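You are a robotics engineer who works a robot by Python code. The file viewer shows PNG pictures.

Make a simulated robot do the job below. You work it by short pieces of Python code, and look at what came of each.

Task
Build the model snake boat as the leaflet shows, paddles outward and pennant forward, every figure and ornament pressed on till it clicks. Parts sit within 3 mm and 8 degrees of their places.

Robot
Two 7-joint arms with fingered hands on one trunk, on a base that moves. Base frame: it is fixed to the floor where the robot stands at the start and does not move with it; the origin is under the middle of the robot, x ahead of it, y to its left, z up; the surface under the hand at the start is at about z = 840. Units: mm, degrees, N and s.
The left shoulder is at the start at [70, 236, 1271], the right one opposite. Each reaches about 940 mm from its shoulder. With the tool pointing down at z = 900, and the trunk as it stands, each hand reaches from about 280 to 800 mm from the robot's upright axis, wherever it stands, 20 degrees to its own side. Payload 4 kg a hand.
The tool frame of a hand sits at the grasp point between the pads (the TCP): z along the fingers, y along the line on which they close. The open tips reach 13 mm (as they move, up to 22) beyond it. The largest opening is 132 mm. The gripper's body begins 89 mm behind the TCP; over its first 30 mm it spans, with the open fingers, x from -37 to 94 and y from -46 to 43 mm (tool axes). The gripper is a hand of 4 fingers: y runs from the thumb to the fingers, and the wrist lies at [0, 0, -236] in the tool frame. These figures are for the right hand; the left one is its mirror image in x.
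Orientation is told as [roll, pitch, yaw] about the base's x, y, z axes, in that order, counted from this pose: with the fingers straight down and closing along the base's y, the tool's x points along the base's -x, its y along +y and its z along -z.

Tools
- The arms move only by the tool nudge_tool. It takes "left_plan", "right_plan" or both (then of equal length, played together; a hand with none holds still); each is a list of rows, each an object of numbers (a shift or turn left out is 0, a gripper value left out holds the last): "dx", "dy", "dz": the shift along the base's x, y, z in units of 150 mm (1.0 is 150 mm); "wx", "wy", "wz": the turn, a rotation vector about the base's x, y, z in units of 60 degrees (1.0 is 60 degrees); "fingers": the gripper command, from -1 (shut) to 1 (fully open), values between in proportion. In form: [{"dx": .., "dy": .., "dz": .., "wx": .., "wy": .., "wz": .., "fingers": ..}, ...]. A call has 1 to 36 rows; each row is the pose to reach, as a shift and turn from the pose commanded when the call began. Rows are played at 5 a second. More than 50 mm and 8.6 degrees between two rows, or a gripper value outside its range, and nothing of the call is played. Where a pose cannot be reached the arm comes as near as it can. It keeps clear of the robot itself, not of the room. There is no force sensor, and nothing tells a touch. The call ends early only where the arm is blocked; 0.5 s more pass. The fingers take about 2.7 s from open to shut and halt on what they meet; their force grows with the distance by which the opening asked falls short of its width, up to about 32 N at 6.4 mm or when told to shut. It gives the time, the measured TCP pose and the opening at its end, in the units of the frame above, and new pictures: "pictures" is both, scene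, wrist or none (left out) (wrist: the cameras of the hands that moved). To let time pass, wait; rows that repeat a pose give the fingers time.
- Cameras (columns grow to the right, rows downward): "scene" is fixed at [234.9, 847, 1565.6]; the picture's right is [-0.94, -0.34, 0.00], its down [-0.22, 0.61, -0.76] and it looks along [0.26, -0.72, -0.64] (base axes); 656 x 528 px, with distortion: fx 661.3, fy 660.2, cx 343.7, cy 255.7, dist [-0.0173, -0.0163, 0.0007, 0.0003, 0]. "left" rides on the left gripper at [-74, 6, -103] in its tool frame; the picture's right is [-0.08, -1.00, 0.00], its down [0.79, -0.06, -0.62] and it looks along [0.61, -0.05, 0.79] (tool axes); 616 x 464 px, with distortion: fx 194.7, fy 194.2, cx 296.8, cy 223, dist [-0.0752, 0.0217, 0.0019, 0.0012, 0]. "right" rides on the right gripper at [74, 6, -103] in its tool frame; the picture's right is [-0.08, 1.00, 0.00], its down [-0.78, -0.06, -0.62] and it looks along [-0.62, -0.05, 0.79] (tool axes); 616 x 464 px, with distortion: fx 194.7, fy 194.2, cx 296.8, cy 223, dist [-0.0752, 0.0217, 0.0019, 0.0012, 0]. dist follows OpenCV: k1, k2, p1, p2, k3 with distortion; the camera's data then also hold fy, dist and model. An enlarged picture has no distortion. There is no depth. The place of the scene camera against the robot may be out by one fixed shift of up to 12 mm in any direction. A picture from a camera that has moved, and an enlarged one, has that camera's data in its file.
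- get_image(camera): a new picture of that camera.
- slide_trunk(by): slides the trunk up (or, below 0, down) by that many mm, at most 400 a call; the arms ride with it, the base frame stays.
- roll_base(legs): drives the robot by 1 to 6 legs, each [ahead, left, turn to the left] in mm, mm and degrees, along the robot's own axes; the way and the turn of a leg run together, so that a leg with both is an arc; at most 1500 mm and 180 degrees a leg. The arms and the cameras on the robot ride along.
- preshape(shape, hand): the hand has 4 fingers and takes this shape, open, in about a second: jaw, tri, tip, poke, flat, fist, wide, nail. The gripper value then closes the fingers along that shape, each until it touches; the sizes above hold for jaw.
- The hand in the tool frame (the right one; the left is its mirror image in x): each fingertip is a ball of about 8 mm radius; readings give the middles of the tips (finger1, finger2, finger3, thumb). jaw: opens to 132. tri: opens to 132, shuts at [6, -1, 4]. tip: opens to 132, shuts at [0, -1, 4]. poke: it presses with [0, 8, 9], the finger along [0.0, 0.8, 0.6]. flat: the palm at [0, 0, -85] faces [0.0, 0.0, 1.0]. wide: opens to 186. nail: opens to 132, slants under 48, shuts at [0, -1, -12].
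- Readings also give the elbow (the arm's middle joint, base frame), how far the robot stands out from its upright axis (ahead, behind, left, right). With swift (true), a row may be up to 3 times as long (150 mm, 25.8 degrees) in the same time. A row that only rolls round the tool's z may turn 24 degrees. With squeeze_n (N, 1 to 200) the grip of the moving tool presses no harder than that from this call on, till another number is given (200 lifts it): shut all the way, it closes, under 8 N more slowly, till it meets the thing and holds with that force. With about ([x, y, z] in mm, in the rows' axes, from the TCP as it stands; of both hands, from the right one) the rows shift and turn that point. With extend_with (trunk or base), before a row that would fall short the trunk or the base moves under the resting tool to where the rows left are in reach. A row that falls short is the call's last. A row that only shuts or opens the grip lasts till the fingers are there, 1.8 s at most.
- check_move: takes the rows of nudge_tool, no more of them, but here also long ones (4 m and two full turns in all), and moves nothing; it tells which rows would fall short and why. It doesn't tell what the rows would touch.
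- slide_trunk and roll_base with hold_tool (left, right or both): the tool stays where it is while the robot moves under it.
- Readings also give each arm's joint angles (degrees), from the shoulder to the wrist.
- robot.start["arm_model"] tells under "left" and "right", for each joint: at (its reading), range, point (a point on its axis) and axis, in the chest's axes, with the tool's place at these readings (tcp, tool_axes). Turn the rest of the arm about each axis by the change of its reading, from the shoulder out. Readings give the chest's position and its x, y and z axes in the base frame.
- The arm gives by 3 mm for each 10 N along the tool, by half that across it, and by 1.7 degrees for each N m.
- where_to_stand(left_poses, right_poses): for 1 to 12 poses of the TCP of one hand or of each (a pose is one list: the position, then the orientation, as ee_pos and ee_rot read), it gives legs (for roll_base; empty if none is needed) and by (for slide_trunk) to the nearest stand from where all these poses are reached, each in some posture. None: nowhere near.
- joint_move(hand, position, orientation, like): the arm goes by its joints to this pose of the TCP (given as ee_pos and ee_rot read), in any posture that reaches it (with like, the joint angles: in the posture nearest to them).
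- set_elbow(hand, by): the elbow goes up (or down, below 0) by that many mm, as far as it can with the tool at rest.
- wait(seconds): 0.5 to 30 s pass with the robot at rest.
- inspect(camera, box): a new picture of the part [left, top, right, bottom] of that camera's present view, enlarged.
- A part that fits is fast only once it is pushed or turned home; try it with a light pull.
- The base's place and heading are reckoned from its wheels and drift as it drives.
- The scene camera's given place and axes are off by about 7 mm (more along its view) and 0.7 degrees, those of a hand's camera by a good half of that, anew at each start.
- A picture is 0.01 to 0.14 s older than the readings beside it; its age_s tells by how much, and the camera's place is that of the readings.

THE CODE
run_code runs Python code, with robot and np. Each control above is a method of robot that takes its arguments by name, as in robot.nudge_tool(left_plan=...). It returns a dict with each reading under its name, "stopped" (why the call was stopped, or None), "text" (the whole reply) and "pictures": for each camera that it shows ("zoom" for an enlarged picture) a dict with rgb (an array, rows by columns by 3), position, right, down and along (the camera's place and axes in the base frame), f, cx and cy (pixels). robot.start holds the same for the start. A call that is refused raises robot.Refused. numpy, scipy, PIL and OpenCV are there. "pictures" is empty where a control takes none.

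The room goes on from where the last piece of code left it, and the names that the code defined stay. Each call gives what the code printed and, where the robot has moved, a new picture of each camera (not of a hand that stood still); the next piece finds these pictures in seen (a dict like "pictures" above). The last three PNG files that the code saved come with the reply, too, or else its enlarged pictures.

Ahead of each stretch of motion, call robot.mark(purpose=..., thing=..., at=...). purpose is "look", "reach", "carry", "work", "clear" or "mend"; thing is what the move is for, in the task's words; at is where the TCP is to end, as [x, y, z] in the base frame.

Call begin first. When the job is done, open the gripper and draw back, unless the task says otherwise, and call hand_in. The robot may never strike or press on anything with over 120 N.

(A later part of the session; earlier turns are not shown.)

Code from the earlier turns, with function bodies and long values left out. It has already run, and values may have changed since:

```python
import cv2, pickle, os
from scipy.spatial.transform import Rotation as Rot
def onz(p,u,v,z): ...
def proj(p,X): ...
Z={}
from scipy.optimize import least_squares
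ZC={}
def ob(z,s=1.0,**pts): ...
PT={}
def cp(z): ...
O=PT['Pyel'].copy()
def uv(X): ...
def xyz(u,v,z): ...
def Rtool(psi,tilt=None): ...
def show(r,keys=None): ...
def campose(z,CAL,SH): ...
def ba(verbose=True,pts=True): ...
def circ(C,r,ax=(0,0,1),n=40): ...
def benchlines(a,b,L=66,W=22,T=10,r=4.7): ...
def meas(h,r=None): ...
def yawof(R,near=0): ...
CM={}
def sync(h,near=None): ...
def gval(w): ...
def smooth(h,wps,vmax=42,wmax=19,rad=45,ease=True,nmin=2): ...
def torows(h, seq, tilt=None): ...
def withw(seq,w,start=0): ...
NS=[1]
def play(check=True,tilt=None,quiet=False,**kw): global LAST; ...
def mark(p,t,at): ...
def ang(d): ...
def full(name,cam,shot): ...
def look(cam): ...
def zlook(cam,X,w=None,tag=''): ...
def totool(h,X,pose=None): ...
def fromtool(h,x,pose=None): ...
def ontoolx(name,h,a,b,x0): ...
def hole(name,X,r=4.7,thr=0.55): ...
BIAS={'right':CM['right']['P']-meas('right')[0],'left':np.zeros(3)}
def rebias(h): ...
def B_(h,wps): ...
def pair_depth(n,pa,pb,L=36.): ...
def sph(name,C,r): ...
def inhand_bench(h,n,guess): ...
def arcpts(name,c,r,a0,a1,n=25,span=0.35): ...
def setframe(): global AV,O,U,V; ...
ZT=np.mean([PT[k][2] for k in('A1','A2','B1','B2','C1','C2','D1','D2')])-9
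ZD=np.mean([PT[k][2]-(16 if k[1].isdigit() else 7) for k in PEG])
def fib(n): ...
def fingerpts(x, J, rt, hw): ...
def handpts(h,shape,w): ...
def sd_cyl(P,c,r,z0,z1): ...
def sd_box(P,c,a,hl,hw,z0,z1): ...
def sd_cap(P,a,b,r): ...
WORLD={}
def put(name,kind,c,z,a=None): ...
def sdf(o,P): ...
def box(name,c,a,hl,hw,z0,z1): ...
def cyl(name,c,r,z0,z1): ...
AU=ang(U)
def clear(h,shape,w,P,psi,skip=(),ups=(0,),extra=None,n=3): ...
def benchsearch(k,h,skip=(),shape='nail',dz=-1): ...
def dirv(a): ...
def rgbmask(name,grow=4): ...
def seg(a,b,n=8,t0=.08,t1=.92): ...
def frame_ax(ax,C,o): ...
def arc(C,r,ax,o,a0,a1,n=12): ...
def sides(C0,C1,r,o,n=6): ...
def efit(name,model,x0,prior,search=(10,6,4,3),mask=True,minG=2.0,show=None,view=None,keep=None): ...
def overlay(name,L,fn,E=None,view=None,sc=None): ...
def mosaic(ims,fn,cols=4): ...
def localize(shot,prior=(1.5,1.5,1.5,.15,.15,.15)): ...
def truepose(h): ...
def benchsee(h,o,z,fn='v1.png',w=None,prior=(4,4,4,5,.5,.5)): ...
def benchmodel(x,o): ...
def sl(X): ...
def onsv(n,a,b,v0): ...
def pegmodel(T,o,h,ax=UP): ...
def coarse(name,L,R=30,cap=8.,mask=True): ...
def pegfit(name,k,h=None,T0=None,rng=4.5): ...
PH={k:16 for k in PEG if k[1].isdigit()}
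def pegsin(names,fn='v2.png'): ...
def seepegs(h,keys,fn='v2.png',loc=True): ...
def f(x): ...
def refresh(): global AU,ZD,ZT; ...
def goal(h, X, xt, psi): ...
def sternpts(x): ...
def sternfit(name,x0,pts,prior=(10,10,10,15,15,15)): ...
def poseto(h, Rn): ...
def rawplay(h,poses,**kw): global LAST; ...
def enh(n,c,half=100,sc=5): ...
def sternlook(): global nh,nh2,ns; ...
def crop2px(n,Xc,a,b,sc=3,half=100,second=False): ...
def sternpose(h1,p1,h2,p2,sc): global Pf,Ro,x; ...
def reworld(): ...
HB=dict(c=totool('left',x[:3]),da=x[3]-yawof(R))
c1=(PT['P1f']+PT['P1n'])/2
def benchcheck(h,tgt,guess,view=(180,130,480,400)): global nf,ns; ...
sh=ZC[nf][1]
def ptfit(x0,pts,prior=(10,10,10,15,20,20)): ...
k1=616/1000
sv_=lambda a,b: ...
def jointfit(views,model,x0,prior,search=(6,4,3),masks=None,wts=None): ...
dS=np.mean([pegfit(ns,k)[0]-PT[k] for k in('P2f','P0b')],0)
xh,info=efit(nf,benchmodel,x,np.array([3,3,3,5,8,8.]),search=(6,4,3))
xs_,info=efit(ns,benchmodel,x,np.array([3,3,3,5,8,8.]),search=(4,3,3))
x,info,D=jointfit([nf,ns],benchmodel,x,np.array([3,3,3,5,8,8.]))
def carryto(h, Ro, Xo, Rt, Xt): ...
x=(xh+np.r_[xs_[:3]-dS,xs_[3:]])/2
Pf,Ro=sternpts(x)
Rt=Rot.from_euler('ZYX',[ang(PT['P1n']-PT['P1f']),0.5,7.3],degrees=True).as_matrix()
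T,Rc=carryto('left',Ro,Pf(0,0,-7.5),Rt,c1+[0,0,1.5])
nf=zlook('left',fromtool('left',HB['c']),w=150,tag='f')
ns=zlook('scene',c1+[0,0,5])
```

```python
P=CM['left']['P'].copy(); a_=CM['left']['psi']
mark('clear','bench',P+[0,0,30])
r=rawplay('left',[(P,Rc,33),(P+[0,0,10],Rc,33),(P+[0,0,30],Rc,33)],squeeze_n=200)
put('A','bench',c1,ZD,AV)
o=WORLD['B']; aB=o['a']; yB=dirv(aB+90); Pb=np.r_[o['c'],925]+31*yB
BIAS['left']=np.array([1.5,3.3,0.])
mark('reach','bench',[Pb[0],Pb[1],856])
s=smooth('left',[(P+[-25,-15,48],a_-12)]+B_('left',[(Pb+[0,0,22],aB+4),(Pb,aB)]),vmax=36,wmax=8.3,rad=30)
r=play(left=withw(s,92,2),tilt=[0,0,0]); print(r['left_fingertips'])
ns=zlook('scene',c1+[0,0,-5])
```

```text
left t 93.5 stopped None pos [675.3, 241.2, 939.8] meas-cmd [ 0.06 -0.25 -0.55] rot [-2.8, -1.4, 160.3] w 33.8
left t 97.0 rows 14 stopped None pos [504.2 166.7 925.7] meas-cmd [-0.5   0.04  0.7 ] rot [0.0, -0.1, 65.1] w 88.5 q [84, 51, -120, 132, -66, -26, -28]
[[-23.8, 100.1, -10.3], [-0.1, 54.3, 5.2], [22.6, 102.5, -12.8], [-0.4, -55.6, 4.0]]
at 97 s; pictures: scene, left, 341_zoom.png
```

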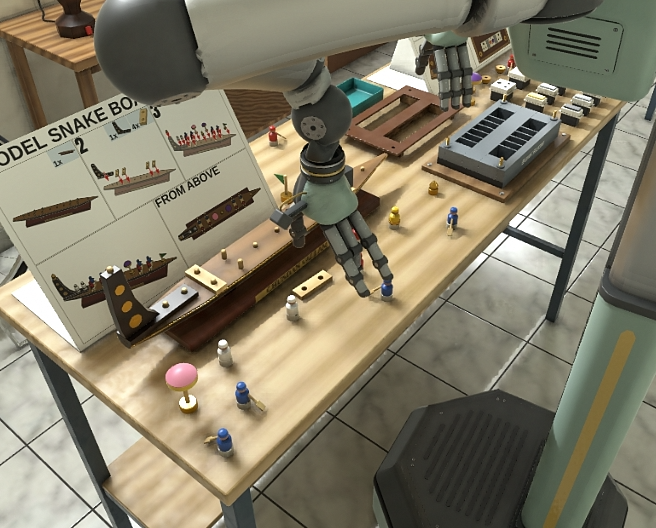

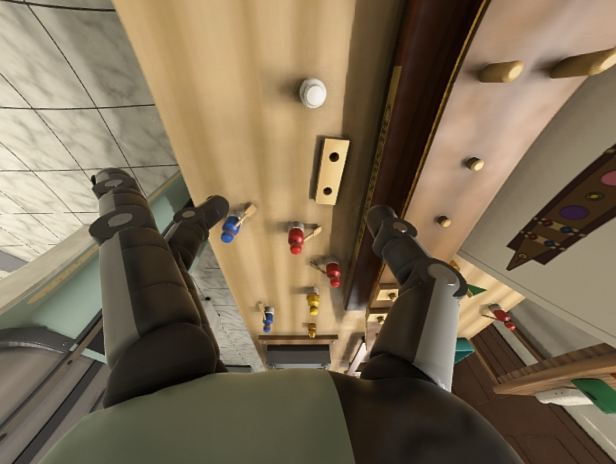

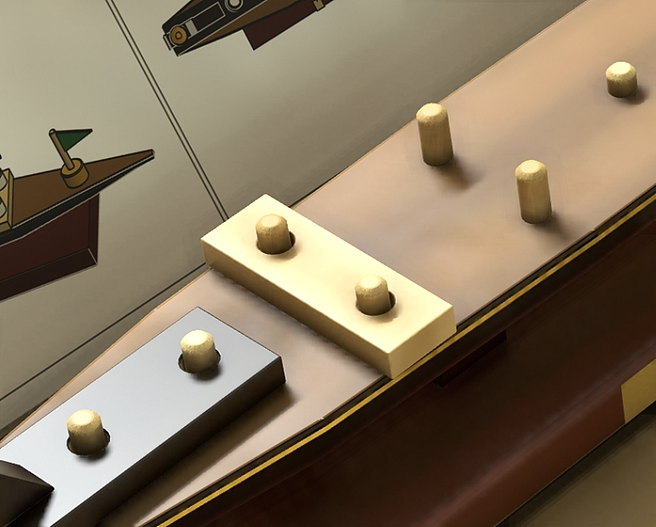

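```python
PH.update(P1n=7,P1f=7)
x=benchsee('left',WORLD['B'],ZT+9,prior=(4,4,4,5,.05,.05),fn=None); n='lm%dzb'%NS[0]; sh=ZC[n][1]
ob(n,1,B1=tuple(proj(cp(n),x[:3]+18*dirv(x[3]))),B2=tuple(proj(cp(n),x[:3]-18*dirv(x[3]))))
seepegs('left',['P2n','Ppink','Pyel'],loc=False)
ba(pts=False); refresh()
print('thumb',ontoolx(sh,'left',405,226,-12),ontoolx(sh,'left',443,276,-13))
p=cp(sh)
for a,b in [(402,10),(383,110),(350,290)]: print('plinth foot',uv(onz(p,a,b,ZT)), 'if top',uv(onz(p,a,b,ZT+20)))
for a,b in [(487,5),(432,140)]: print('deck edge',uv(onz(p,a,b,ZD)))
zlook('left',xyz(-20,-60,850),w=160,tag='g')
```

```text
bench [533.57 151.9  849.58  65.06   0.01   0.01] n=93/94 med=0.31 inl=0.97
P2n [2.   2.56] sc=0.83 n=42/44 med=0.80 inl=0.74 
Ppink [2.38 2.18] sc=0.86 n=37/37 med=0.76 inl=0.84 
Pyel [2.18 2.38] sc=0.89 n=37/37 med=0.56 inl=0.95 
cost 45.4 486
scene [ -3.72   5.66 -13.93  -0.64   0.35  -0.16] +- [2.14 2.63 1.6  0.14 0.12 0.1 ]
left [ 0.71 -1.02  1.08 -0.34 -0.39 -0.17] +- [0.47 0.38 0.5  0.11 0.1  0.1 ]
right [-1.03 -0.7  -0.39 -0.08  0.01  0.05] +- [0.43 0.37 0.53 0.13 0.11 0.11]
g0 [ 1.1  -1.36  0.12 -0.01 -0.01  0.15] +- [1.27 1.52 0.46 0.05 0.05 0.11]
l0 [-0.17 -0.16  0.09 -0.03  0.03 -0.01]
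l1 [ 0.19 -0.22  1.78 -0.06  0.   -0.02]
lm26 [ 0.27  0.36 -0.05  0.03 -0.03  0.05]
lm27 [ 0.01 -0.03  0.2  -0.01  0.    0.09]
lm31 [ 0.63  0.59 -1.3   0.03 -0.03  0.02]
lm32 [ 0.75  0.73 -1.85  0.03 -0.04 -0.02]
lm35 [-0.2  -0.96  0.82 -0.04  0.01 -0.01]
lm37 [ 0.2  -0.03  1.45 -0.   -0.01 -0.  ]
lm43 [-0.55 -0.43 -0.02 -0.02  0.02 -0.01]
lm46 [-1.5  -1.2   0.04 -0.02  0.04 -0.01]
lm49 [-0.38 -0.98  0.07 -0.   -0.   -0.08]
r0 [ 0.18  0.14  0.29 -0.03 -0.03 -0.  ]
r1 [ 0.11  0.06 -0.48 -0.03 -0.02 -0.08]
rm13 [ 0.47  0.1  -0.88 -0.01  0.01  0.08]
rm2 [ 0.96  0.19  0.17  0.01 -0.04 -0.01]
rm21 [-0.16  0.76 -0.44  0.05  0.02 -0.02]
rm8 [-0.81  0.28 -0.02  0.01  0.04  0.02]
rm9 [-0.22  0.4   0.08  0.02  0.01  0.01]
ZT 841.3112863600778 ZD 898.1024300035476 [611.06 103.83   0.  ] -18.85160103296009
thumb [-12.   -59.19 -17.41] [-13.   -60.65 -52.04]
plinth foot [-135.38  -49.47  841.31] if top [-131.58  -57.03  861.31]
plinth foot [-74.92 -48.45 841.31] if top [-77.64 -56.11 861.31]
plinth foot [193.02 -39.46 841.31] if top [161.39 -48.09 861.31]
deck edge [-124.12  -33.27  898.1 ]
deck edge [-65.28 -34.17 898.1 ]
at 97 s; pictures: v2.png
```

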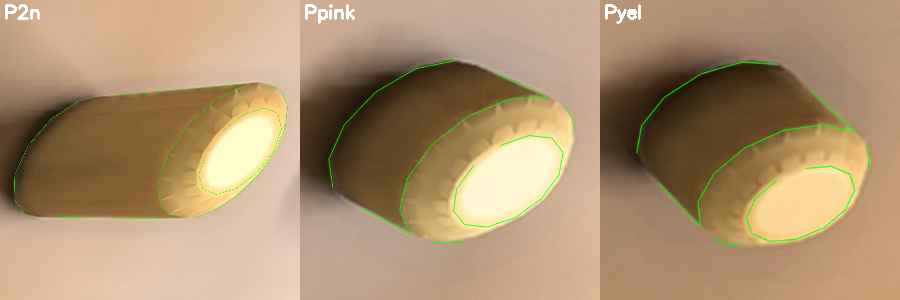

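```python
cB=(PT['B1']+PT['B2'])/2; aB=ang(PT['B1']-PT['B2']); yB=dirv(aB+90)
T,a_=goal('left',cB,[0,-31.5,14.8-9],aB); print(T-CM['left']['P'],a_)
s=smooth('left',[(np.r_[T[:2],CM['left']['P'][2]-15],a_),(T,a_)],vmax=20,rad=10)
r=play(left=s)
mark('work','bench',T+29.5*yB)
s=smooth('left',[(T+29.5*yB,a_)],vmax=8)
r=play(left=s)
mark('reach','bench',np.r_[(cB+26*yB)[:2],840])
T2=T+29.5*yB+[0,0,9]
seq=[(T2-3*yB,a_,92)]+[(T2-(3+26.5*f)*yB,a_,34) for f in(.08,.22,.4,.58,.76,.9,1,1)]
r=play(left=seq); print(r['left_fingertips'])
```

```text
[ -0.41  -0.99 -69.57] 65.56933323496958
left t 98.9 rows 6 stopped None pos [504.7 166.5 854.6] meas-cmd [ 0.41  0.83 -0.83] rot [0.0, -0.1, 65.2] w 88.5 q [74, 49, -121, 122, -56, -31, -38]
left t 100.4 rows 6 stopped None pos [477.4 179.5 855.5] meas-cmd [-0.12  1.43  0.07] rot [0.0, -0.1, 65.2] w 88.5 q [73, 52, -123, 126, -55, -35, -38]
left t 102.7 rows 9 stopped None pos [505.3 165.6 863.9] meas-cmd [ 1.01 -0.07 -0.53] rot [0.0, -0.1, 65.2] w 33.8 q [75, 49, -121, 123, -57, -30, -37]
[[-23.1, 99.0, -9.2], [-0.5, 23.3, -10.6], [23.0, 100.5, -10.2], [0.1, -26.7, -13.8]]
at 103 s; pictures: scene, left
```

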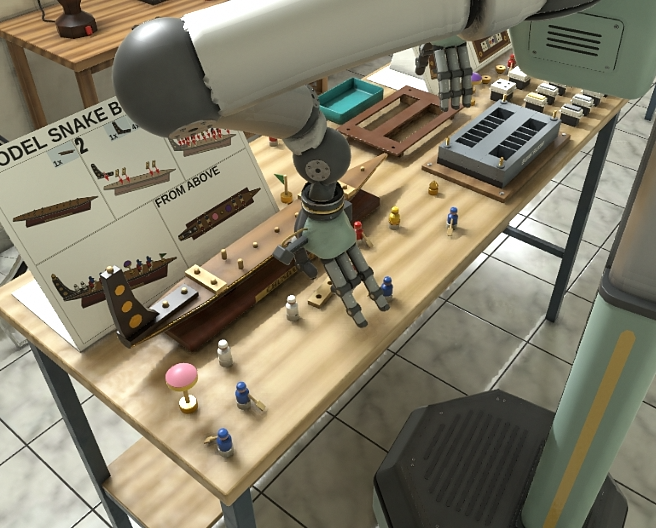

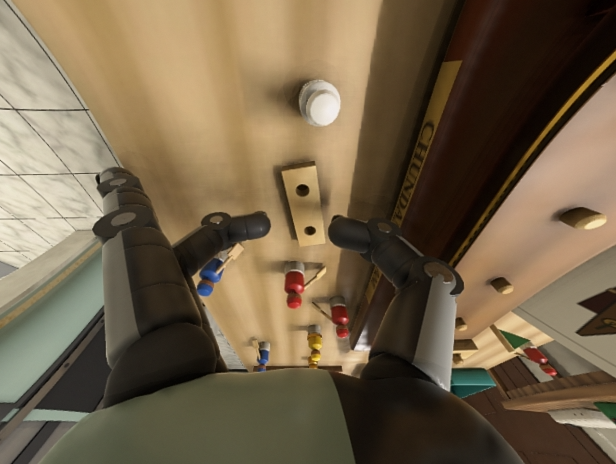

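```python
sh='lm%d'%NS[0]; n=zlook('left',np.r_[(cB+26*yB)[:2],ZT+9],w=120,tag='b')
a,b=onz(cp(sh),303,190,ZT+9),onz(cp(sh),310,230,ZT+9)
x,info=efit(n,benchmodel,np.r_[(a+b)/2,ang(a-b),0,0],np.array([4,4,4,5,.05,.05]),search=(20,12,6,4,3),show='v1.png'); print(x,info,uv(x[:3]))
put('B','bench',x[:3],ZT,x[3])
for k in('W1','W2','R1','R2','Bl1','Bl2','Bl3','Bl4','Y'): pass
box('plinth',O,AU,230,47,ZT,ZT+24); box('hull',O,AU,160,35,ZT,ZD)
for al in(0,8): 
    for da in(0,-6): print(al,da,clear('left','nail',34,np.r_[x[:2],ZT-2]+al*dirv(x[3]),x[3]+da,skip=('B',)))
```

```text
[508.34 159.01 850.11  79.91   0.    -0.34] n=94/94 med=0.25 inl=0.98 [ -19.03 -115.04  850.11]
0 0 [(-1.8, 'Bl3'), (8.1, 'hull'), (9.4, 'plinth')]
0 -6 [(7.4, 'Bl3'), (8.5, 'hull'), (9.4, 'plinth')]
8 0 [(6.2, 'Bl3'), (9.3, 'hull'), (10.6, 'plinth')]
8 -6 [(9.8, 'hull'), (10.3, 'plinth'), (15.4, 'Bl3')]
at 103 s; pictures: v1.png
```

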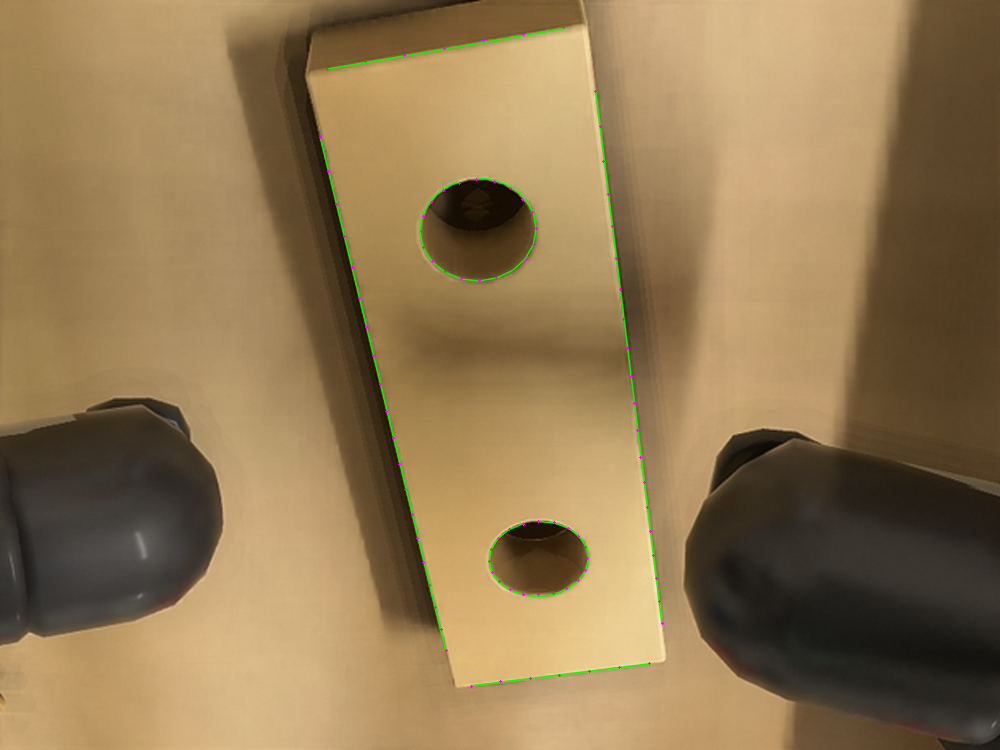

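```python
g=x[:3]+6*dirv(x[3]); aB=x[3]-3; print(clear('left','nail',34,np.r_[g[:2],ZT-2],aB,skip=('B',)))
T,a_=goal('left',g,[0,-1,-2.5-9],aB); print(T-CM['left']['P'],a_)
s=smooth('left',[(np.r_[T[:2],CM['left']['P'][2]-5],a_),(T,a_)],vmax=12,wmax=8,rad=6)
r=play(left=s); r=play(left=[(T,a_,0)]*3,squeeze_n=5); print(r['left_fingertips'])
nf=zlook('left',fromtool('left',[0,0,-8]),w=130,tag='f'); P,R=meas('left')
x,info=efit(nf,benchmodel,np.r_[fromtool('left',[6,-2,-10]),yawof(R)+2,0,0],np.array([3,3,3,5,3,3.]),search=(20,12,6,4,3),show='v1.png'); print(totool('left',x[:3]),x[3]-yawof(R),x[4:],info)
```

```text
[(8.9, 'Bl3'), (9.1, 'hull'), (10.3, 'plinth')]
[  3.12  -0.46 -25.29] 77.28257113888566
left t 104.3 rows 5 stopped None pos [507.2 166.  839.6] meas-cmd [-0.2   0.79  0.46] rot [0.3, -0.1, 77.0] w 33.8 q [71, 48, -120, 118, -55, -31, -29]
left t 106.0 rows 3 stopped None pos [507.3 165.6 840.2] meas-cmd [-0.1   0.39  1.06] rot [0.7, -0.1, 76.9] w 16.1 q [71, 48, -120, 118, -55, -30, -29]
[[-22.9, 95.0, -4.6], [-0.3, 15.4, -10.9], [22.9, 95.1, -5.3], [-0.1, -19.6, -12.0]]
[  5.49  -2.36 -10.54] 2.641836482544676 [ 1.55 -0.95] n=87/94 med=0.36 inl=0.94
at 106 s; pictures: scene, left, v1.png
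```

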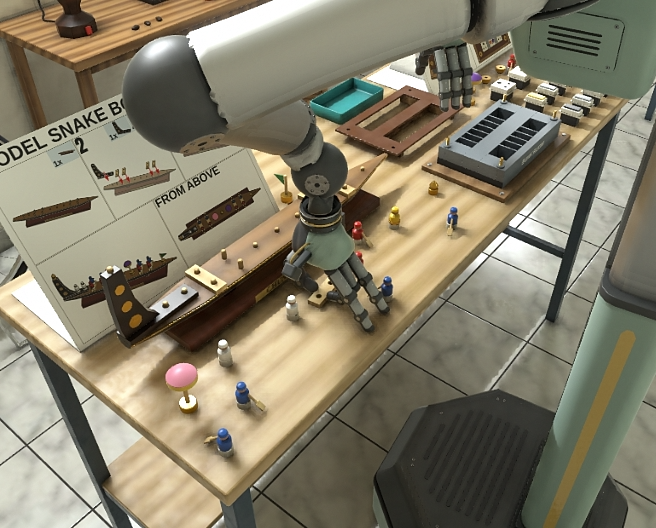

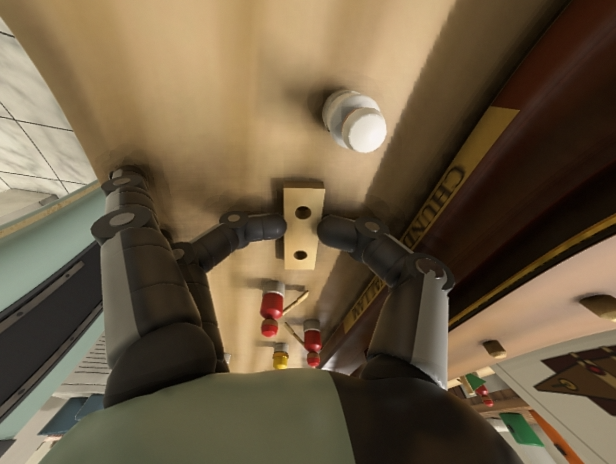

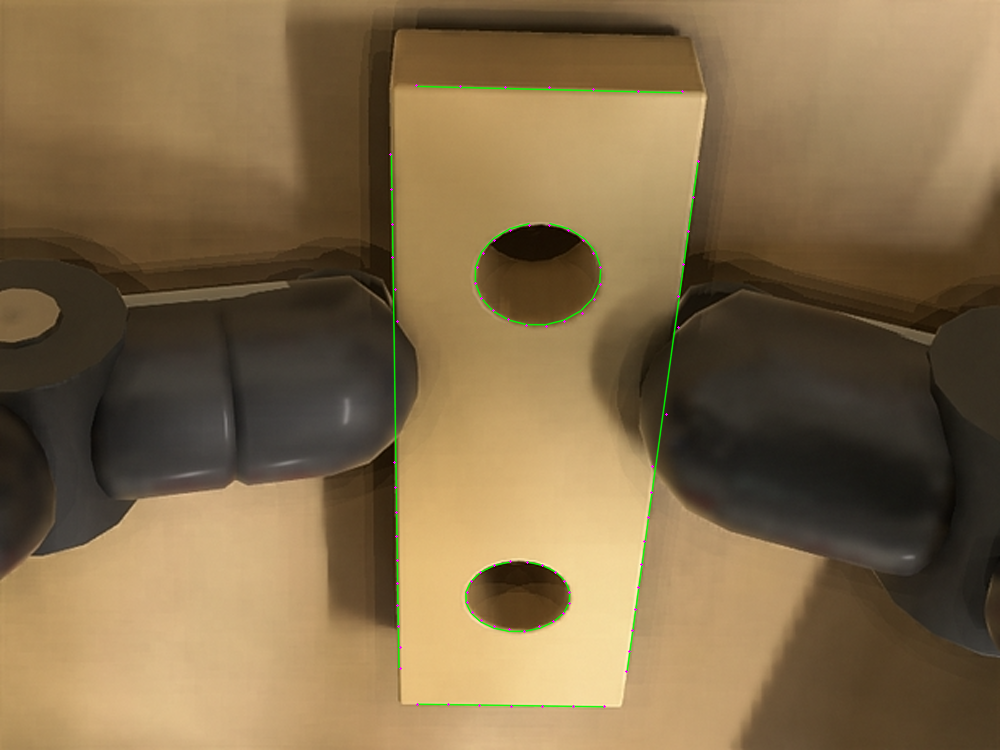

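```python
HB=dict(c=totool('left',x[:3]),da=x[3]-yawof(R))
c2=(PT['P2f']+PT['P2n'])/2; a_=AV+180-HB['da']; T=np.r_[c2[:2],0]-Rtool(a_)@HB['c']; T[2]=921
mark('carry','bench',T-[0,0,15]); BIAS['left']=np.array([0.5,0.8,0.])
def lifted(h,zs,wps,**kw):
    P=CM[h]['P'].copy(); a0=CM[h]['psi']; pre=[(P+[0,0,z],a0) for z in zs]
    save=CM[h]; CM[h]=dict(P=pre[-1][0],psi=a0,R=save['R']); s=smooth(h,wps,**kw); CM[h]=save
    return pre+s
P=CM['left']['P'].copy(); a0=CM['left']['psi']
s=lifted('left',(7,15,24),[(P+[0,0,100],a0)]+B_('left',[(T+[0,0,19],a_),(T,a_)]),vmax=32,wmax=16,rad=22)
r=play(left=s); print(r['left_fingertips'])
seepegs('left',['P1n','P0b','P0a','Ppink'],loc=False); localize('lm%d'%NS[0],prior=(2.5,2.5,2.5,.15,.15,.15))
x,xs_=benchcheck('left',c2,HB)
```

```text
Traceback (most recent call last):
  File "code92", line 11, in <module>
    r=play(left=s); print(r['left_fingertips'])
  File "code24", line 51, in play
    r=robot.nudge_tool(**plans,**kw); LAST=r; CM.update(new); NS[0]+=1
Refused: row 7 steps farther than a row can; nothing moved
at 106 s; pictures: scene
```

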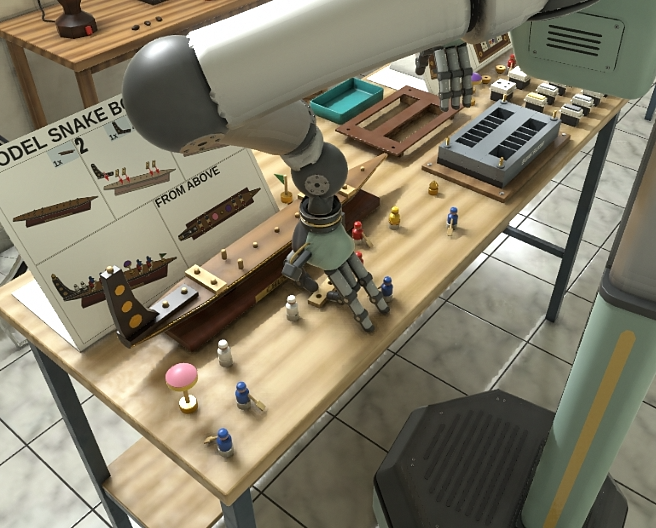

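```python
s=lifted('left',(7,15,24),[(P+[0,0,100],a0)]+B_('left',[(T+[0,0,19],a_),(T,a_)]),vmax=32,wmax=8.3,rad=22)
r=play(left=s); print(r['left_fingertips'])
seepegs('left',['P1n','P0b','P0a','Ppink'],loc=False); localize('lm%d'%NS[0],prior=(2.5,2.5,2.5,.15,.15,.15))
x,xs_=benchcheck('left',c2,HB)
```

```text
left t 109.9 rows 17 stopped None pos [638.2 200.1 922.1] meas-cmd [0.12 0.98 1.1 ] rot [0.1, -0.2, 158.6] w 0.1 q [81, 54, -108, 109, -67, -13, 42]
[[-22.9, 85.2, -0.1], [0.4, 4.2, -10.6], [22.3, 87.8, -0.5], [0.2, -8.9, -13.7]]
P1n [-0.45  0.73] sc=0.88 n=38/40 med=0.73 inl=0.74 
P0b [-0.28  0.74] sc=0.69 n=24/37 med=0.64 inl=0.83 REJECT
P0a [-0.25  0.54] sc=0.81 n=28/37 med=0.61 inl=0.89 
Ppink [-0.32 -0.66] sc=0.96 n=40/40 med=0.34 inl=0.80 
localize lm55 [ 0.85 -0.71 -0.99  0.2  -0.05  0.06] res {'P1n': [-2.1, 1.3], 'P0a': [1.4, -0.4], 'Ppink': [0.7, -1.0]}
[  4.61  -2.09 -10.64] 7.236873245193465 [ 8.32 -8.66] n=25/94 med=0.46 inl=0.88 uv-tgt [-1.71  0.16 17.44] 4.74714058196389
scene [-4.45  2.73 16.85] 4.561168406931245 [ 28.16 -11.63] n=15/94 med=0.28 inl=0.87
at 110 s; pictures: scene, left, v2.png, v1.png, v3.png
```

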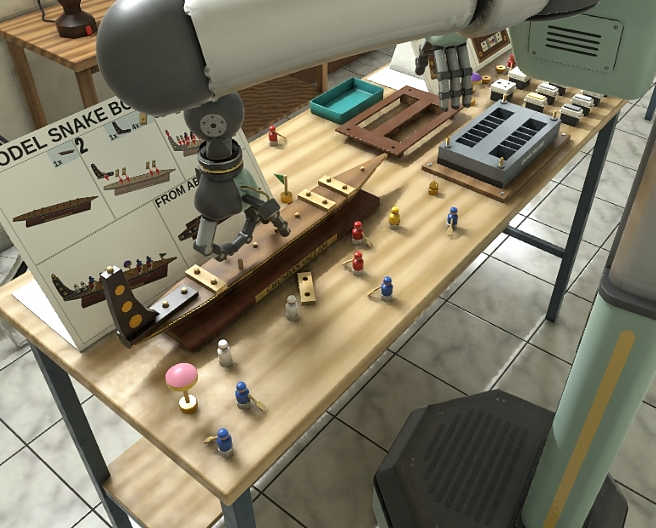

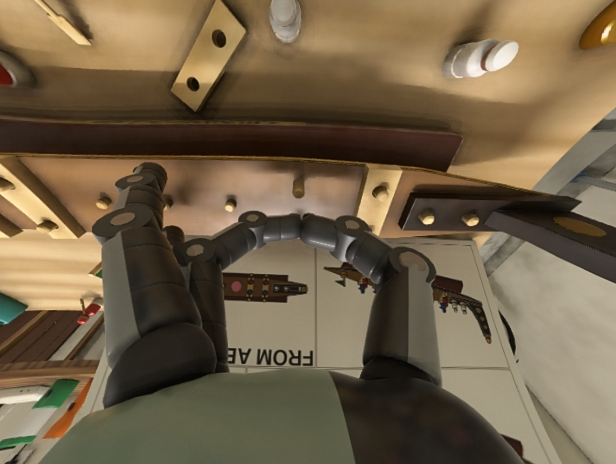

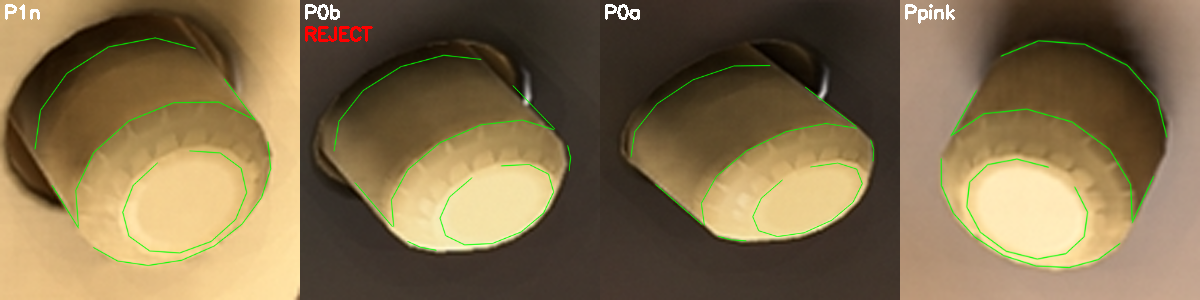

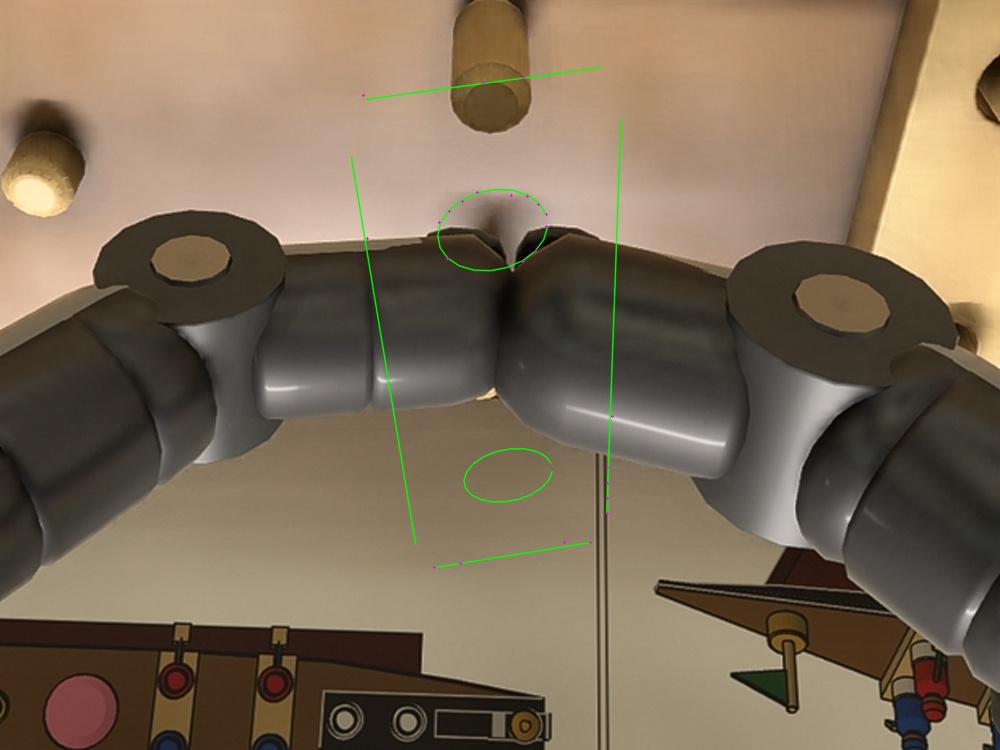

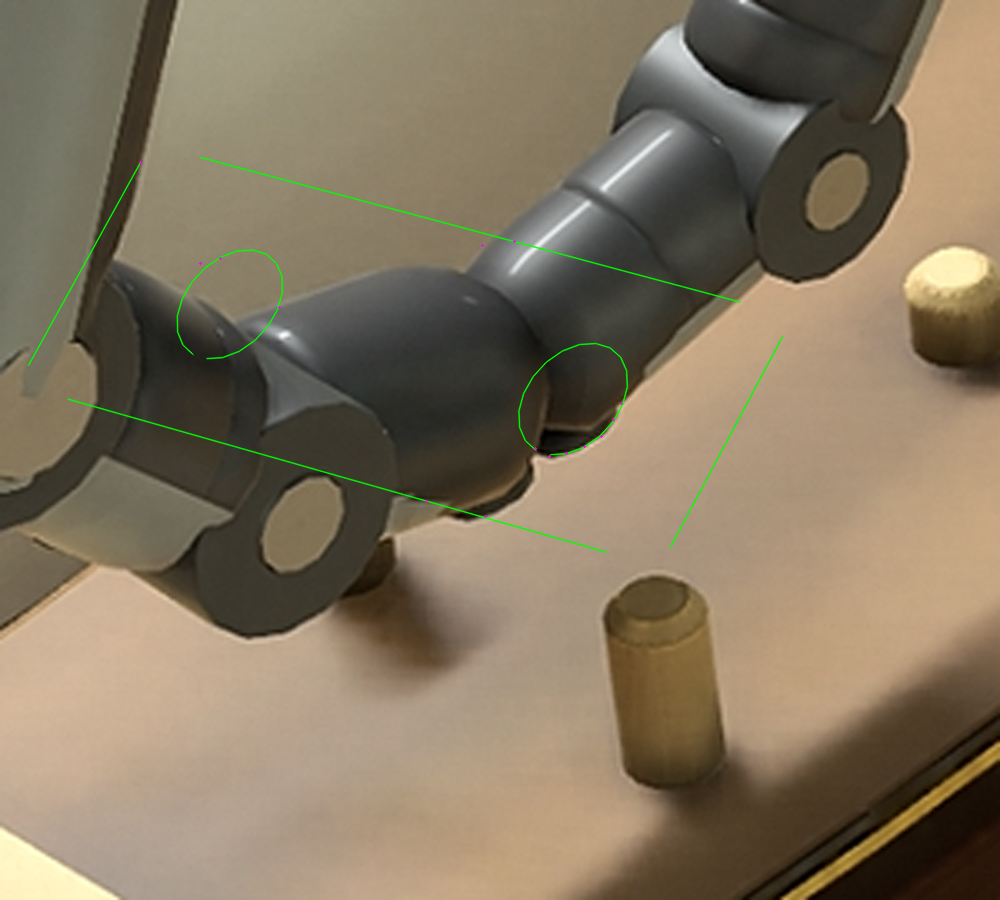

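```python
sh='lm%d'%NS[0]
a,b=onz(cp(sh),219,39,ZT+9),onz(cp(sh),193,84,ZT+9)
n=zlook('left',(a+b)/2,w=140,tag='b')
x,info=efit(n,benchmodel,np.r_[(a+b)/2,ang(a-b),0,0],np.array([4,4,2,5,1,1]),search=(20,12,6,4,3),show='v1.png'); print(x,info,uv(x[:3]))
ns=zlook('scene',x[:3]+[0,0,10],w=130,tag='b')
xs_,info=efit(ns,benchmodel,x,np.array([4,4,.3,5,1,1]),search=(8,6,4,3),show='v2.png'); print(xs_,info,uv(xs_[:3]))
put('B','bench',x[:3],ZT,x[3]); benchsearch('B','left',dz=-2)
```

```text
[538.33 161.94 849.67 117.54  -0.    -0.04] n=85/94 med=0.32 inl=0.95 [-31.5  -87.61 849.67]
[538.6  162.09 849.71 117.69   0.36  -0.15] n=94/94 med=0.24 inl=1.00 [-31.72 -87.39 849.71]
B left 118
    (9.3, 0, 24, 0, 118, [(9.3, 'Bl3'), (10.6, 'plinth')])
    (5.1, 0, 24, -5, 113, [(5.1, 'Bl3'), (7.9, 'plinth')])
    (3.3, 0, 18, 0, 118, [(3.3, 'Bl3'), (6.2, 'plinth')])
    (3.5, 0, 18, -5, 113, [(3.5, 'plinth'), (5.2, 'hull')])
    (1.2, 0, 18, -10, 108, [(1.2, 'plinth'), (2.1, 'hull')])
at 110 s; pictures: v1.png, v2.png
```

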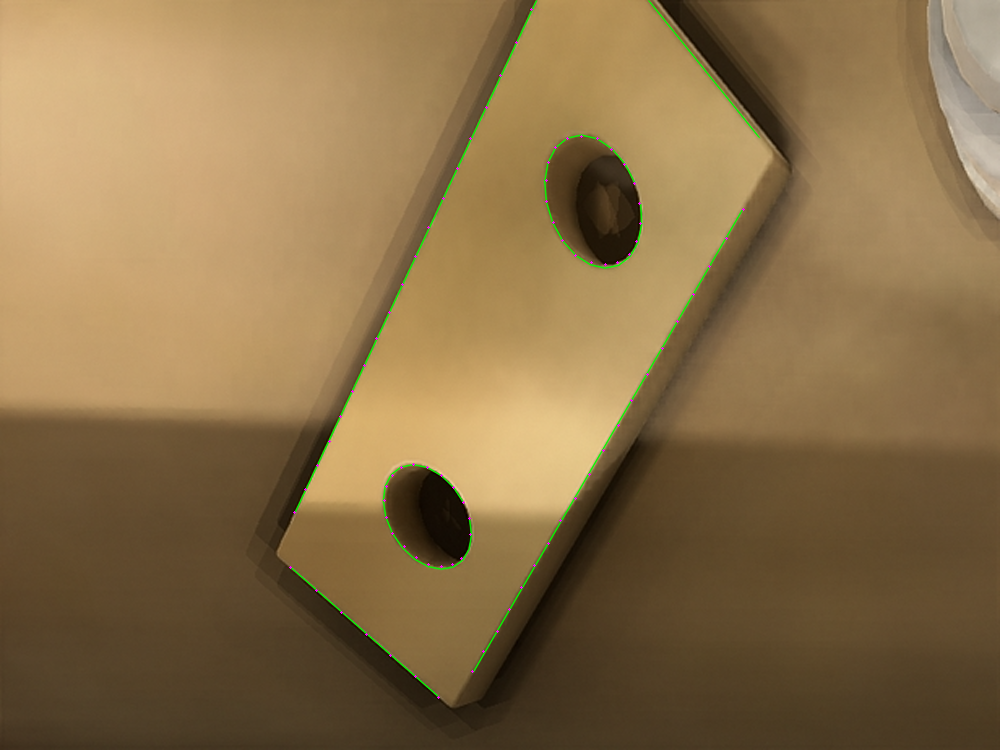

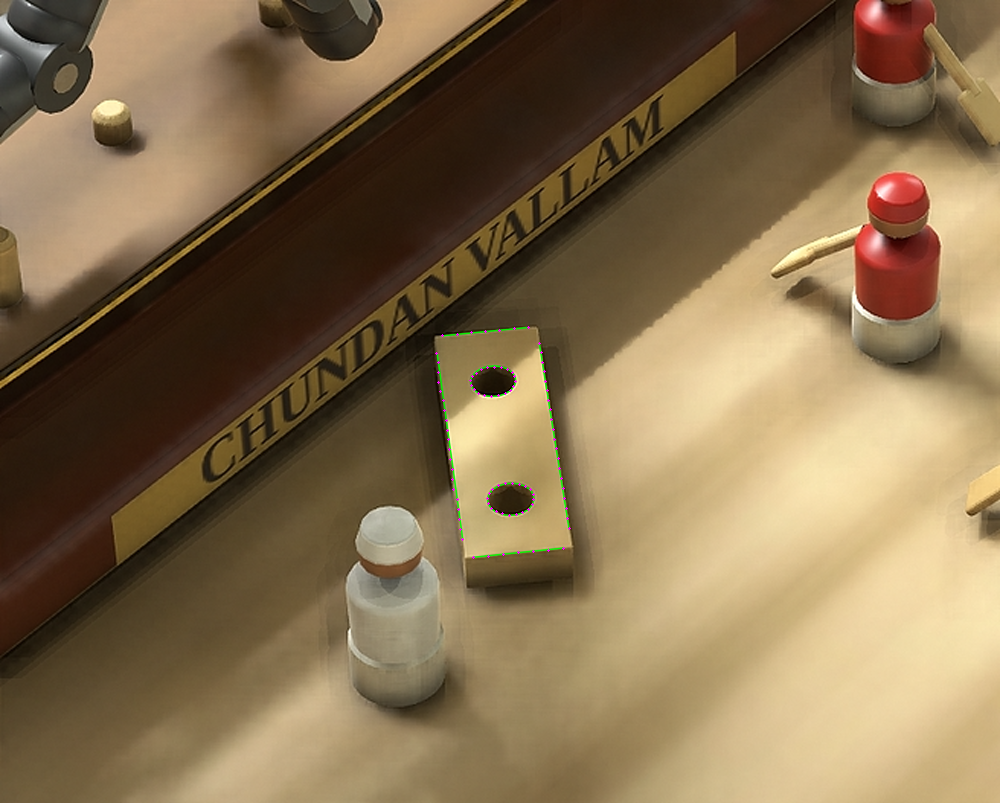

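```python
xB=x.copy(); g=xB[:3]+22.5*dirv(xB[3]); aB=xB[3]
print(clear('left','nail',34,np.r_[g[:2],ZT-2],aB,skip=('B',),ups=(0,20,40)))
mark('mend','bench',[g[0],g[1],840])
P=CM['left']['P'].copy()
s=smooth('left',[(P+[0,0,16],CM['left']['psi'])]+B_('left',[(np.r_[g[:2],935],aB),(np.r_[g[:2],899],aB)]),vmax=32,wmax=8.3,rad=18)
print([clear('left','nail',34,P_,a,skip=('B',),n=1)[0] for P_,a in s])
r=play(left=withw(s,34),squeeze_n=200); print(r['left_fingertips'])
x=benchsee('left',WORLD['B'],ZT+9,prior=(4,4,4,5,.05,.05),fn=None)
g=x[:3]+22.5*dirv(x[3])
T,a_=goal('left',g,[0,-1,-1.6-9],x[3]); print(T-CM['left']['P'],a_)
s=smooth('left',[(np.r_[T[:2],CM['left']['P'][2]-12],a_),(T,a_)],vmax=18,wmax=8,rad=10)
r=play(left=s); r=play(left=[(T,a_,0)]*3,squeeze_n=3.5); print(r['left_fingertips'])
nf=zlook('left',fromtool('left',[15,0,-8]),w=115,tag='f'); P,R=meas('left')
x,info=efit(nf,benchmodel,np.r_[fromtool('left',[22.5,-2,-10]),yawof(R),0,0],np.array([3,3,3,5,3,3.]),search=(20,12,6,4,3),show='v1.png'); print(totool('left',x[:3]),x[3]-yawof(R),x[4:],info)
```

```text
[(7.8, 'Bl3'), (8.9, 'plinth'), (11.4, 'R1')]
[(31.7, 'P2n'), (28.2, 'P2n'), (28.2, 'P2n'), (35.7, 'P2n'), (41.0, 'P2n'), (48.4, 'P2n'), (32.5, 'Bl3'), (24.0, 'Bl3')]
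left t 112.0 rows 8 stopped None pos [530.  183.8 900.4] meas-cmd [1.58 1.11 1.4 ] rot [-0.1, -0.1, 117.7] w 33.7 q [78, 55, -116, 126, -64, -26, 14]
[[-23.8, 103.1, -12.6], [0.3, 25.4, -10.5], [22.7, 99.7, -10.0], [0.1, -26.9, -12.5]]
bench [538.84 162.5  850.65 117.62   0.    -0.01] n=94/94 med=0.32 inl=0.96
[ -2.48  -1.83 -60.35] 117.66129713232499
left t 113.5 rows 6 stopped None pos [525.6 181.7 838.9] meas-cmd [-0.35  0.84  0.25] rot [-0.1, 0.0, 117.2] w 33.7 q [70, 52, -117, 117, -55, -30, 6]
left t 115.1 rows 3 stopped None pos [524.8 180.5 839. ] meas-cmd [-1.15 -0.36  0.35] rot [0.1, 0.0, 117.3] w 17.3 q [70, 52, -117, 117, -55, -29, 6]
[[-22.8, 97.1, -6.6], [-0.4, 15.7, -11.7], [23.1, 96.0, -6.3], [-0.3, -19.6, -13.5]]
[ 22.79  -3.31 -11.13] 0.562619239512415 [ 0.66 -0.77] n=87/94 med=0.26 inl=0.93
at 115 s; pictures: scene, left, v1.png
```

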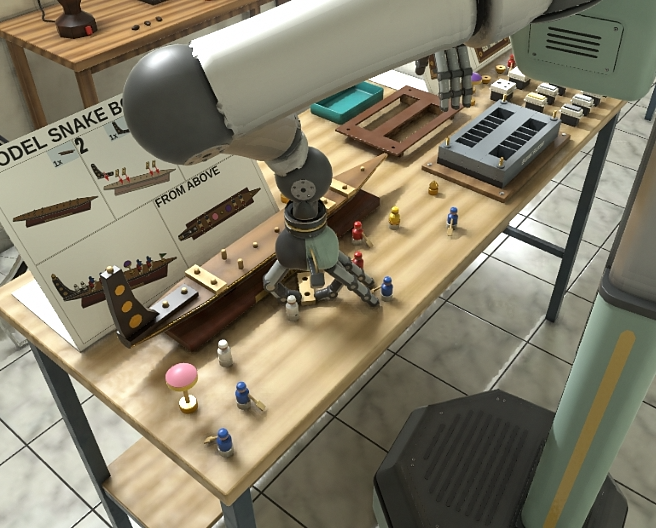

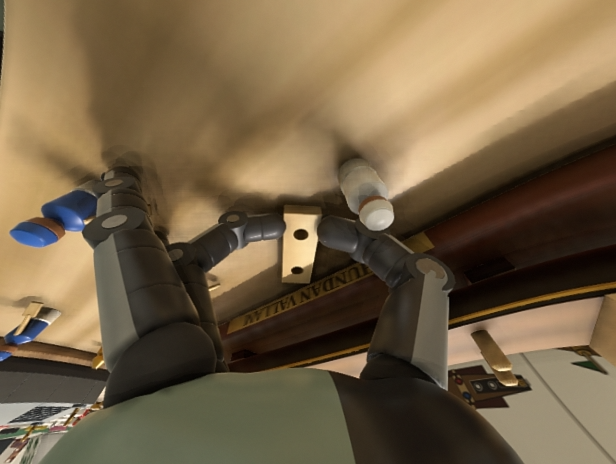

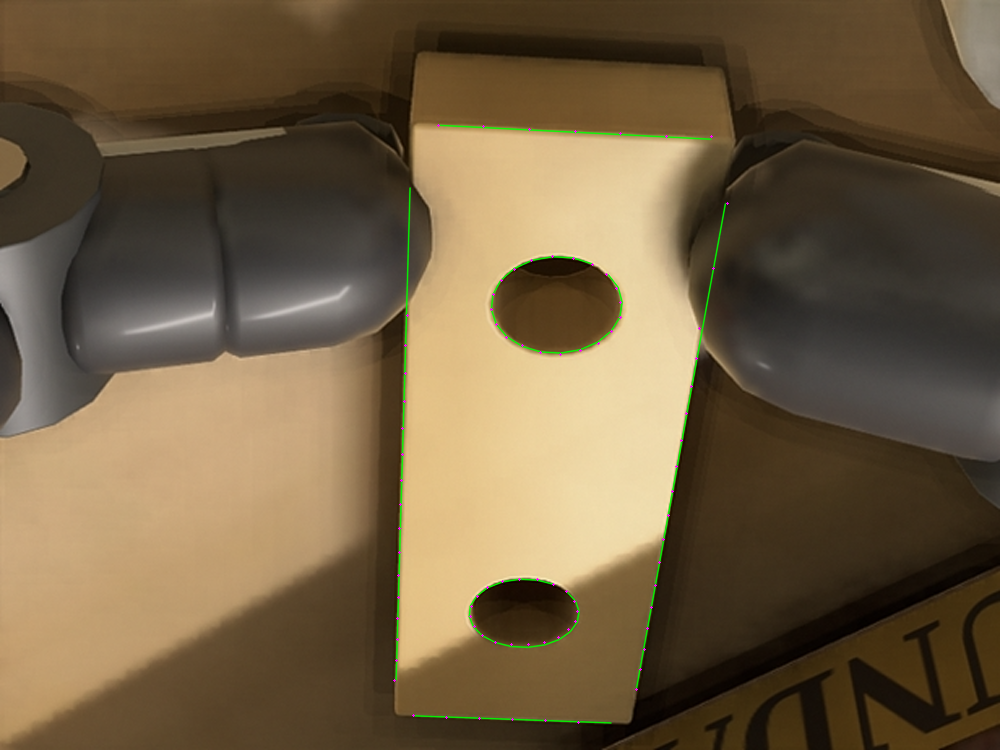

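```python
P=CM['left']['P'].copy(); a0=CM['left']['psi']
r=play(left=[(P+[0,0,z],a0) for z in(7,15,23,31)]); print(r['left_fingertips'])
nf=zlook('left',fromtool('left',[15,0,-8]),w=115,tag='f'); P,R=meas('left')
x,info=efit(nf,benchmodel,np.r_[fromtool('left',[22.8,-3.3,-11]),yawof(R),0,0],np.array([3,3,3,5,8,8.]),search=(20,12,6,4,3),show='v1.png'); print(totool('left',x[:3]),x[3]-yawof(R),x[4:],info)
```

```text
left t 116.2 rows 4 stopped None pos [525.6 180.5 870.6] meas-cmd [-0.35 -0.36  0.95] rot [-0.1, 0.0, 117.3] w 17.1 q [74, 53, -117, 121, -59, -28, 10]
[[-23.8, 89.5, -2.8], [-0.4, 15.7, -11.7], [23.3, 90.2, -1.8], [-0.3, -19.6, -13.5]]
[ 22.28  -3.67 -11.25] 0.6672799460081791 [ 0.65 -1.82] n=88/94 med=0.28 inl=0.95
at 116 s; pictures: scene, left, v1.png
```

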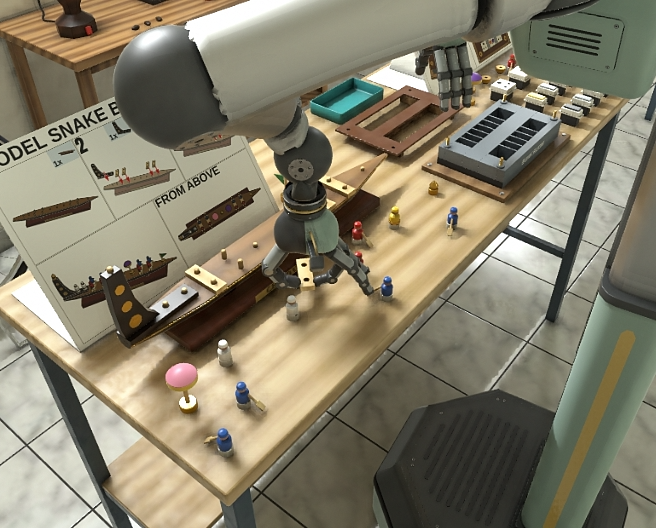

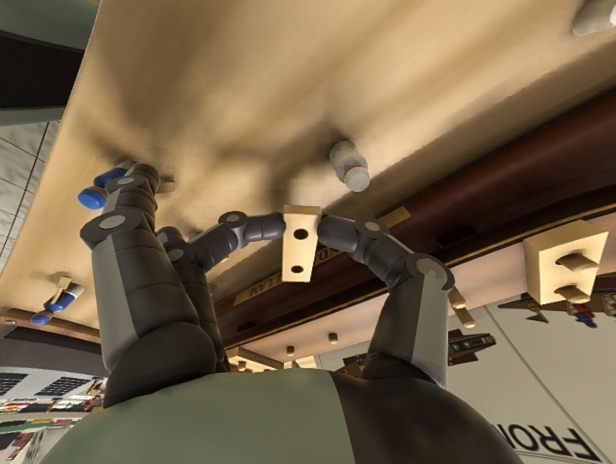

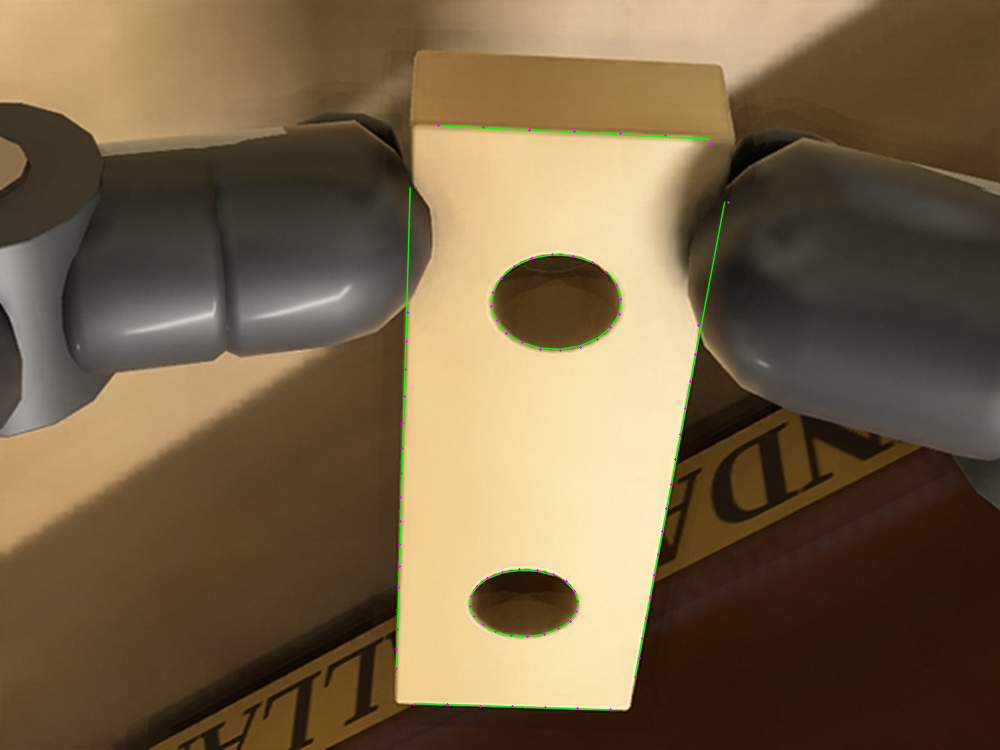

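```python
HB=dict(c=totool('left',x[:3]),da=x[3]-yawof(R))
a_=AV+180-HB['da']; T=np.r_[c2[:2],0]-Rtool(a_)@HB['c']; T[2]=920
mark('carry','bench',T-[0,0,15]); BIAS['left']=np.array([-0.3,-0.4,-0.5])
P=CM['left']['P'].copy(); a0=CM['left']['psi']
s=smooth('left',[(P+[0,0,62],a0)]+B_('left',[(T+[0,0,14],a_),(T,a_)]),vmax=30,wmax=8,rad=20)
r=play(left=s); print(r['left_fingertips'])
seepegs('left',['P1n','P0b','P0a','Ppink'],loc=False); localize('lm%d'%NS[0],prior=(2.5,2.5,2.5,.15,.15,.15))
x,xs_=benchcheck('left',c2,HB)
```

```text
left t 118.5 rows 9 stopped None pos [620.5 202.2 919.6] meas-cmd [-0.53  0.11  0.1 ] rot [-0.1, 0.0, 160.6] w 16.9 q [80, 56, -109, 112, -66, -15, 45]
[[-23.8, 89.5, -2.8], [-0.4, 15.7, -11.7], [23.3, 90.2, -1.8], [0.7, -20.4, -12.0]]
P1n [-4.56  0.16] sc=0.63 n=35/40 med=1.14 inl=0.60 REJECT
P0b [1.61 0.52] sc=0.78 n=27/37 med=0.77 inl=0.81 
P0a [1.58 0.66] sc=0.71 n=26/37 med=0.92 inl=0.77 
Ppink [-4.15  1.72] sc=0.26 n=10/40 med=1.81 inl=0.40 REJECT
localize lm60 [-0.86 -0.14 -0.57  0.    0.01 -0.  ] res {'P0b': [-0.1, -0.2], 'P0a': [0.1, 0.2]}
[ 24.26  -3.78 -10.48] 0.6234952230752526 [ 1.34 -2.12] n=89/94 med=0.29 inl=0.97 uv-tgt [ 0.83  0.5  15.23] 0.07394701324557218
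scene [-0.47  1.   14.82] 0.18677399931499394 [ 1.06 -2.75] n=55/94 med=0.11 inl=0.95
at 118 s; pictures: scene, left, v2.png, v1.png, v3.png
```

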